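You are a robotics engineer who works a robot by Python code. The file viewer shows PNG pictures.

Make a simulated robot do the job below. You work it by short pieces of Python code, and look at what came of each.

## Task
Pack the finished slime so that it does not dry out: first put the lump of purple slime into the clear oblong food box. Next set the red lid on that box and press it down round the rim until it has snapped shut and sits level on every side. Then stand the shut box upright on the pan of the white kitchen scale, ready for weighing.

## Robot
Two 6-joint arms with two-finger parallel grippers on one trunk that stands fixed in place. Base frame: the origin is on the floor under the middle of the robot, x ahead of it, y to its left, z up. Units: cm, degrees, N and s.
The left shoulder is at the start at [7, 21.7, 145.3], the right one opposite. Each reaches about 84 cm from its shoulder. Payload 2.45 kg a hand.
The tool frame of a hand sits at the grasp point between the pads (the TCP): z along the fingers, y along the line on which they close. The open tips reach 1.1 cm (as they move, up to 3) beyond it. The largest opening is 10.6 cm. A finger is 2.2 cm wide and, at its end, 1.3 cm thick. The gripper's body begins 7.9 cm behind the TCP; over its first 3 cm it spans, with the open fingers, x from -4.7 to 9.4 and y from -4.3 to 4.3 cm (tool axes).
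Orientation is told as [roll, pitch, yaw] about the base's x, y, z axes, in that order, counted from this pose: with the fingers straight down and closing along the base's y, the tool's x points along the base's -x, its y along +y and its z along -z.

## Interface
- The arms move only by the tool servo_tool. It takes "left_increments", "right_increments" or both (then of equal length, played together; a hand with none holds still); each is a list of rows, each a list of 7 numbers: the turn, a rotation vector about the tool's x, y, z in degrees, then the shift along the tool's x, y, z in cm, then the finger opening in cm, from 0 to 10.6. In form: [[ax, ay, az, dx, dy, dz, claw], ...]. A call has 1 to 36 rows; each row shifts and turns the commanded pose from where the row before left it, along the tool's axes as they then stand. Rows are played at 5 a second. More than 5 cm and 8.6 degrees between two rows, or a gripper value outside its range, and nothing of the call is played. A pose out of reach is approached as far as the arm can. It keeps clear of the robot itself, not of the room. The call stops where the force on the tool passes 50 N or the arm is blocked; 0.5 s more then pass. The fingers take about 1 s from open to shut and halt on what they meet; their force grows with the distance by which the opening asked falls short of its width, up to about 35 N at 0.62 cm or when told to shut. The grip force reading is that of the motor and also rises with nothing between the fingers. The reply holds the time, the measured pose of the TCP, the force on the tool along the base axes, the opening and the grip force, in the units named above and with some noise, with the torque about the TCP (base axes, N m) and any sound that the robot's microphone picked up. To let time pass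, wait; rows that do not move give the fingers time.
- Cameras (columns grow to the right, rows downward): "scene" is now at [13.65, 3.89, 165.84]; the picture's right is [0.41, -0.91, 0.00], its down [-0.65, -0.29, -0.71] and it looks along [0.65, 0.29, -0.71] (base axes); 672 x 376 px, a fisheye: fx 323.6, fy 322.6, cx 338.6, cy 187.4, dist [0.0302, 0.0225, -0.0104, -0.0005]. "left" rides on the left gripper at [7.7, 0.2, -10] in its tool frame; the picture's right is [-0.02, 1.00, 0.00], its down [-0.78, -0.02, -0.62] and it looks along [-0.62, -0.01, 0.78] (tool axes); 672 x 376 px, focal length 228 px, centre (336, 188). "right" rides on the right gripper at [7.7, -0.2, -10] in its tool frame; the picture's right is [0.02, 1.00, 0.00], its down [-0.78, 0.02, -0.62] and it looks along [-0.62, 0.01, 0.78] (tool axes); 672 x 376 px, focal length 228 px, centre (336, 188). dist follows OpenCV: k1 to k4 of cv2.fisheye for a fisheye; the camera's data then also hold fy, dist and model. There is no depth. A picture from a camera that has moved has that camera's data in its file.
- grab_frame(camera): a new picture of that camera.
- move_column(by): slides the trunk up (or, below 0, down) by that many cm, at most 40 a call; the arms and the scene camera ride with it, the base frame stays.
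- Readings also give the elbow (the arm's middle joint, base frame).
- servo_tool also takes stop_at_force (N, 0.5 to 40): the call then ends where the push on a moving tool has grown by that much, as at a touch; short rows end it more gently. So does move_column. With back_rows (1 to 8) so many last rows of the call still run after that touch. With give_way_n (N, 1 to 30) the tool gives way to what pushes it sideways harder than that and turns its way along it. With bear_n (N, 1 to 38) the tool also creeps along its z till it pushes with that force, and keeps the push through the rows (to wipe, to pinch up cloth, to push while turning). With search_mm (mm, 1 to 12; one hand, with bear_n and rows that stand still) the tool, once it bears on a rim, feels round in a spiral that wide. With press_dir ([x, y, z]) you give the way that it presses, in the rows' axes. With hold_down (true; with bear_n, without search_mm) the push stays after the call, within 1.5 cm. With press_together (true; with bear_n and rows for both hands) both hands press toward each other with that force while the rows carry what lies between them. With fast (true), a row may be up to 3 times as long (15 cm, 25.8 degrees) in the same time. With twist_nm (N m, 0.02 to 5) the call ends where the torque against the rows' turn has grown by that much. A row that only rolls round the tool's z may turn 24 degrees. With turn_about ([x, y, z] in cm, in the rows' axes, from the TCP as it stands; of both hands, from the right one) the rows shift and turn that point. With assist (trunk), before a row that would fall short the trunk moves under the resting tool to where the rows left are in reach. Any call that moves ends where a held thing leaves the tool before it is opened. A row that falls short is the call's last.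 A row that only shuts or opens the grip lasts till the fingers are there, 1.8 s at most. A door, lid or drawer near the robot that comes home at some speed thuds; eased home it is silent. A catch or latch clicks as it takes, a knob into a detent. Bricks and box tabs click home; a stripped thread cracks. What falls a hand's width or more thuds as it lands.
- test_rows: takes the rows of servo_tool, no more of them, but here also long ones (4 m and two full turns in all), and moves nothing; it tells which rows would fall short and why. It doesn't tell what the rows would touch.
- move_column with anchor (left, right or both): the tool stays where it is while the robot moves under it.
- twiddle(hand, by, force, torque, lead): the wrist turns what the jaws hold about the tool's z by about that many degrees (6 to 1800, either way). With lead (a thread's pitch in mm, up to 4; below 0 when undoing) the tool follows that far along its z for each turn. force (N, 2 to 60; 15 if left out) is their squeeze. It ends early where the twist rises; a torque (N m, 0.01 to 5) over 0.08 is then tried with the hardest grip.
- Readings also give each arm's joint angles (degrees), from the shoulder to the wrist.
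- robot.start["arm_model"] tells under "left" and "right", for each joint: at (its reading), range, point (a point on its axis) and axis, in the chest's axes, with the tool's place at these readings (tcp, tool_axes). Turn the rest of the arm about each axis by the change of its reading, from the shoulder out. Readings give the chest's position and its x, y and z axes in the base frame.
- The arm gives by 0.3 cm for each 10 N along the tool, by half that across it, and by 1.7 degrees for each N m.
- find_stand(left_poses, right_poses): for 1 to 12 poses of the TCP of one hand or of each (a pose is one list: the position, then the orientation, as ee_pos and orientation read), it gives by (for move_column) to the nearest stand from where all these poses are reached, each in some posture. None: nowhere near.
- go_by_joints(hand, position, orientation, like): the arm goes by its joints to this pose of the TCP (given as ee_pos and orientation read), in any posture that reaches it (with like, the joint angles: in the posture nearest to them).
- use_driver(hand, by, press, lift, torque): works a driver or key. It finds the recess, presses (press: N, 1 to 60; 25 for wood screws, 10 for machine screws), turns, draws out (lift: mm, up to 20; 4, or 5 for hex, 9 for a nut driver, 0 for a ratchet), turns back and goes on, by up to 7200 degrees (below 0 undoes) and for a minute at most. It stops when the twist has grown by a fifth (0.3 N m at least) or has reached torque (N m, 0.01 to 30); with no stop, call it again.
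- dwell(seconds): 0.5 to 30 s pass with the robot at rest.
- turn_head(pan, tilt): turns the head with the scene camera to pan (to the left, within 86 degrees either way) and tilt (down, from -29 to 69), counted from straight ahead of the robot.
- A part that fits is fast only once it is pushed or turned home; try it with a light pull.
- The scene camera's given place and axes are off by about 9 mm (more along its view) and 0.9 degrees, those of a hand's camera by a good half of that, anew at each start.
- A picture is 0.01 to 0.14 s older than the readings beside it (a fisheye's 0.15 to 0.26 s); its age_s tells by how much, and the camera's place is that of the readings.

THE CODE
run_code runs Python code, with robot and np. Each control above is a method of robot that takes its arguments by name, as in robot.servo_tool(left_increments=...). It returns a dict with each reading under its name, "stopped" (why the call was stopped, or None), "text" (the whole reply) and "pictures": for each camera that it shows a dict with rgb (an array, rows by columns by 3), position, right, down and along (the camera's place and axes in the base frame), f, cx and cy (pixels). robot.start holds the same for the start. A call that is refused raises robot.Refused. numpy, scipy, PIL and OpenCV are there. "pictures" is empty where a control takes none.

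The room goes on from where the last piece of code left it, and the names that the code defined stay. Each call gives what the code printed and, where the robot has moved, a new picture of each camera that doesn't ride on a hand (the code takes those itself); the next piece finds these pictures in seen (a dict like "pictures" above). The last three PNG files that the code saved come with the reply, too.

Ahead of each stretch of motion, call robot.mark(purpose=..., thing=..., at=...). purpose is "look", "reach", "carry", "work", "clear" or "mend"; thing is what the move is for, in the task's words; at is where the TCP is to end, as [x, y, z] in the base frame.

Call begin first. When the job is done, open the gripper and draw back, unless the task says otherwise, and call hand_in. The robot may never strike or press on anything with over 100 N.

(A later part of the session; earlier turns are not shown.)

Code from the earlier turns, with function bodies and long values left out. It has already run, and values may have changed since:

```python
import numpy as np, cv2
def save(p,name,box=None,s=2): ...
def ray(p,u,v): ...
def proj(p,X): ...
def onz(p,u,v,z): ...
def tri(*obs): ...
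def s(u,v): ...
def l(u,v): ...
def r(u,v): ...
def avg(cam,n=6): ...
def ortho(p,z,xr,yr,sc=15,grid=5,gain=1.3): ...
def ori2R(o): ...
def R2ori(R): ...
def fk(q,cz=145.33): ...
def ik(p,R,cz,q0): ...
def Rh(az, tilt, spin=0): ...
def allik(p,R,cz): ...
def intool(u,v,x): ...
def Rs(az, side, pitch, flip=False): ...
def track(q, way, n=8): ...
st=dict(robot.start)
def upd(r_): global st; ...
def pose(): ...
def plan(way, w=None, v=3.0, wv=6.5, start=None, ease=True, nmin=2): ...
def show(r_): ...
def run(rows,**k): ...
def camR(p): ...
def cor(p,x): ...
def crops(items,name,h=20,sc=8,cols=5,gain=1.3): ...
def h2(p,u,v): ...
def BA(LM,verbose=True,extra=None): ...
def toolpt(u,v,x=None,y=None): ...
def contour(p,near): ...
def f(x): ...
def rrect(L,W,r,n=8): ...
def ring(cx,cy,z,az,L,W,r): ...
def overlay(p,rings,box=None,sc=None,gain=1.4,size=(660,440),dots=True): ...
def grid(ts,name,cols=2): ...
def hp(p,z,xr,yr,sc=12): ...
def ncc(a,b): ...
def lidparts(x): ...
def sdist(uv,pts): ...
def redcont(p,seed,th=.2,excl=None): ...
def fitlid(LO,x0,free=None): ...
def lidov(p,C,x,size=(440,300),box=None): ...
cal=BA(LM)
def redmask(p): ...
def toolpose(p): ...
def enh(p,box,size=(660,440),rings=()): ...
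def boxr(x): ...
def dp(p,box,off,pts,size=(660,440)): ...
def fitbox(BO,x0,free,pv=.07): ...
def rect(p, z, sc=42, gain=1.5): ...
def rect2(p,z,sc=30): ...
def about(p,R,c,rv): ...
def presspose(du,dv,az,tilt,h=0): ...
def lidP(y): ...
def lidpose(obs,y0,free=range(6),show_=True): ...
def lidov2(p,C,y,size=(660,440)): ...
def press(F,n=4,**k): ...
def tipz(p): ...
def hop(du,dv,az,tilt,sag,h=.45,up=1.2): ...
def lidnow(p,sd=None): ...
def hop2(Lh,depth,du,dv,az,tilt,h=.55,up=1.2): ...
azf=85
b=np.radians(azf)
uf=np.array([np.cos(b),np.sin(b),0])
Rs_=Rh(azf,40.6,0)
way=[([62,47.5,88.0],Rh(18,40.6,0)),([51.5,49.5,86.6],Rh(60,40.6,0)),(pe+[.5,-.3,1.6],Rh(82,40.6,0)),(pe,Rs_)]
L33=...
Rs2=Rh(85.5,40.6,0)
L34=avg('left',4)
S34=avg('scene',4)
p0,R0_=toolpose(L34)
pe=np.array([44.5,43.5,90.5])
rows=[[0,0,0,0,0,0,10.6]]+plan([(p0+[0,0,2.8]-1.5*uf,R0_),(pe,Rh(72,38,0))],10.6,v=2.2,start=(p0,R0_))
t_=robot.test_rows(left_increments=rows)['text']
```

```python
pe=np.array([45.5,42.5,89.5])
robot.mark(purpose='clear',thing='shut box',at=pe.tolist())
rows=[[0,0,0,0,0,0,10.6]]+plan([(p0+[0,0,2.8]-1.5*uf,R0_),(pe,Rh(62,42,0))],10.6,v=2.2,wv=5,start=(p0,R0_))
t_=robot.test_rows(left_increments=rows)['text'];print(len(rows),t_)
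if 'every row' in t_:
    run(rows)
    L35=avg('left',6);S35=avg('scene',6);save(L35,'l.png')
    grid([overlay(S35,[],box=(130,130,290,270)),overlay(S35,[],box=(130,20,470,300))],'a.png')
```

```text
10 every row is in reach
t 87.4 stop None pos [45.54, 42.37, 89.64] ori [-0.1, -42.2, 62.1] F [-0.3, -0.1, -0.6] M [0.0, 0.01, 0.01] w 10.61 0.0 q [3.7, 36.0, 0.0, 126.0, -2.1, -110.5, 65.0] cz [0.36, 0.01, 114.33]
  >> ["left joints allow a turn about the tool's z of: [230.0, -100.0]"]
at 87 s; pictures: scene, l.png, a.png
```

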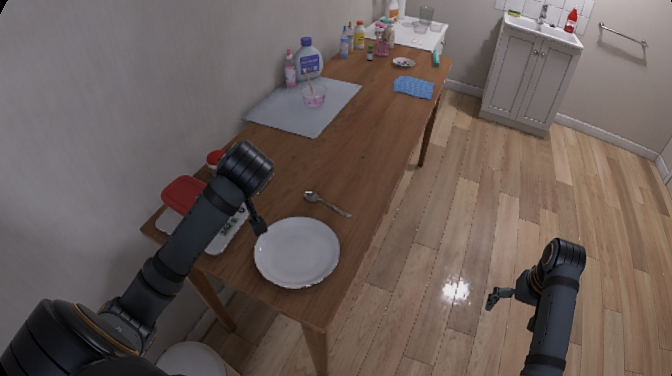

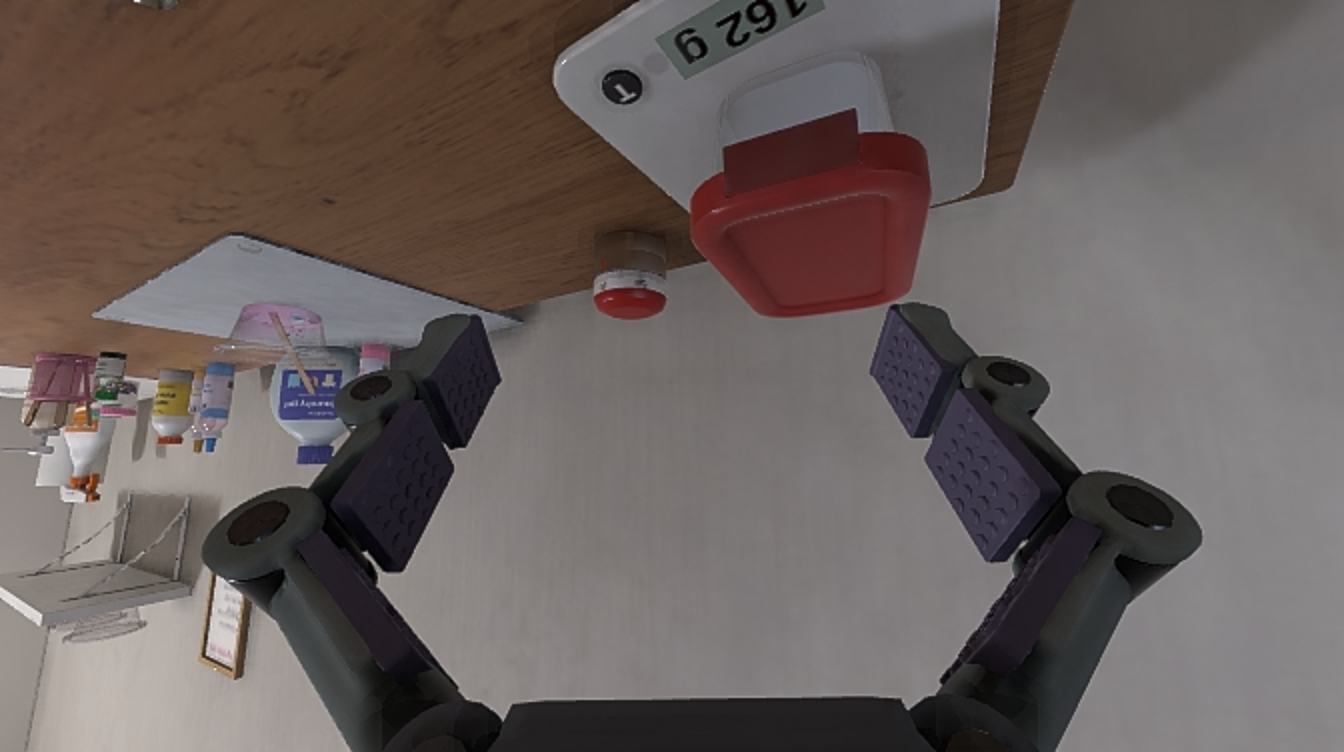

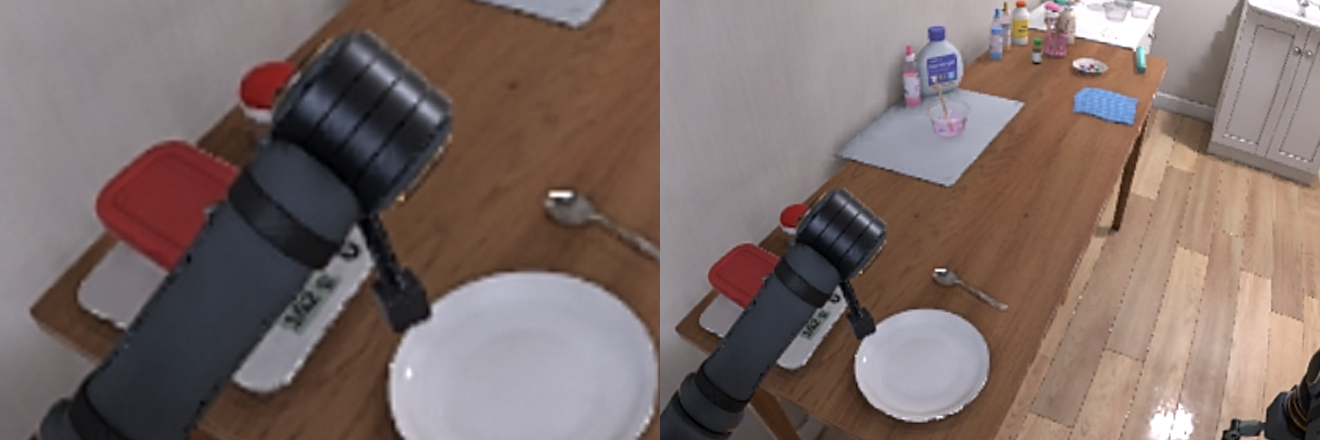

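```python
o=(cor(L35,cal),redcont(L35,(410,120),0));y35=lidpose([o],np.array([44.45,56.6,82.2,0,0,85.5]))
grid([lidov2(*o,y35),enh(L35,(330,10,490,170))],'a.png')
```

```text
lid [44.52 56.62 82.2   0.09 -0.15 85.16] near far left right [np.float64(82.18), np.float64(82.22), np.float64(82.21), np.float64(82.19)] res 0.13
at 87 s; pictures: a.png
```

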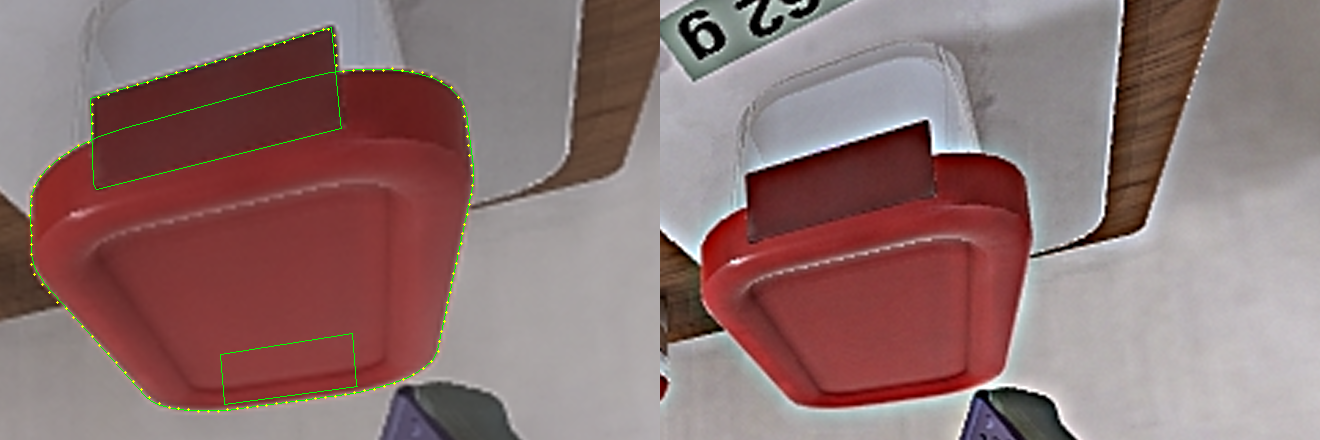

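Request:
hand_in()

```text
Handed in.
```

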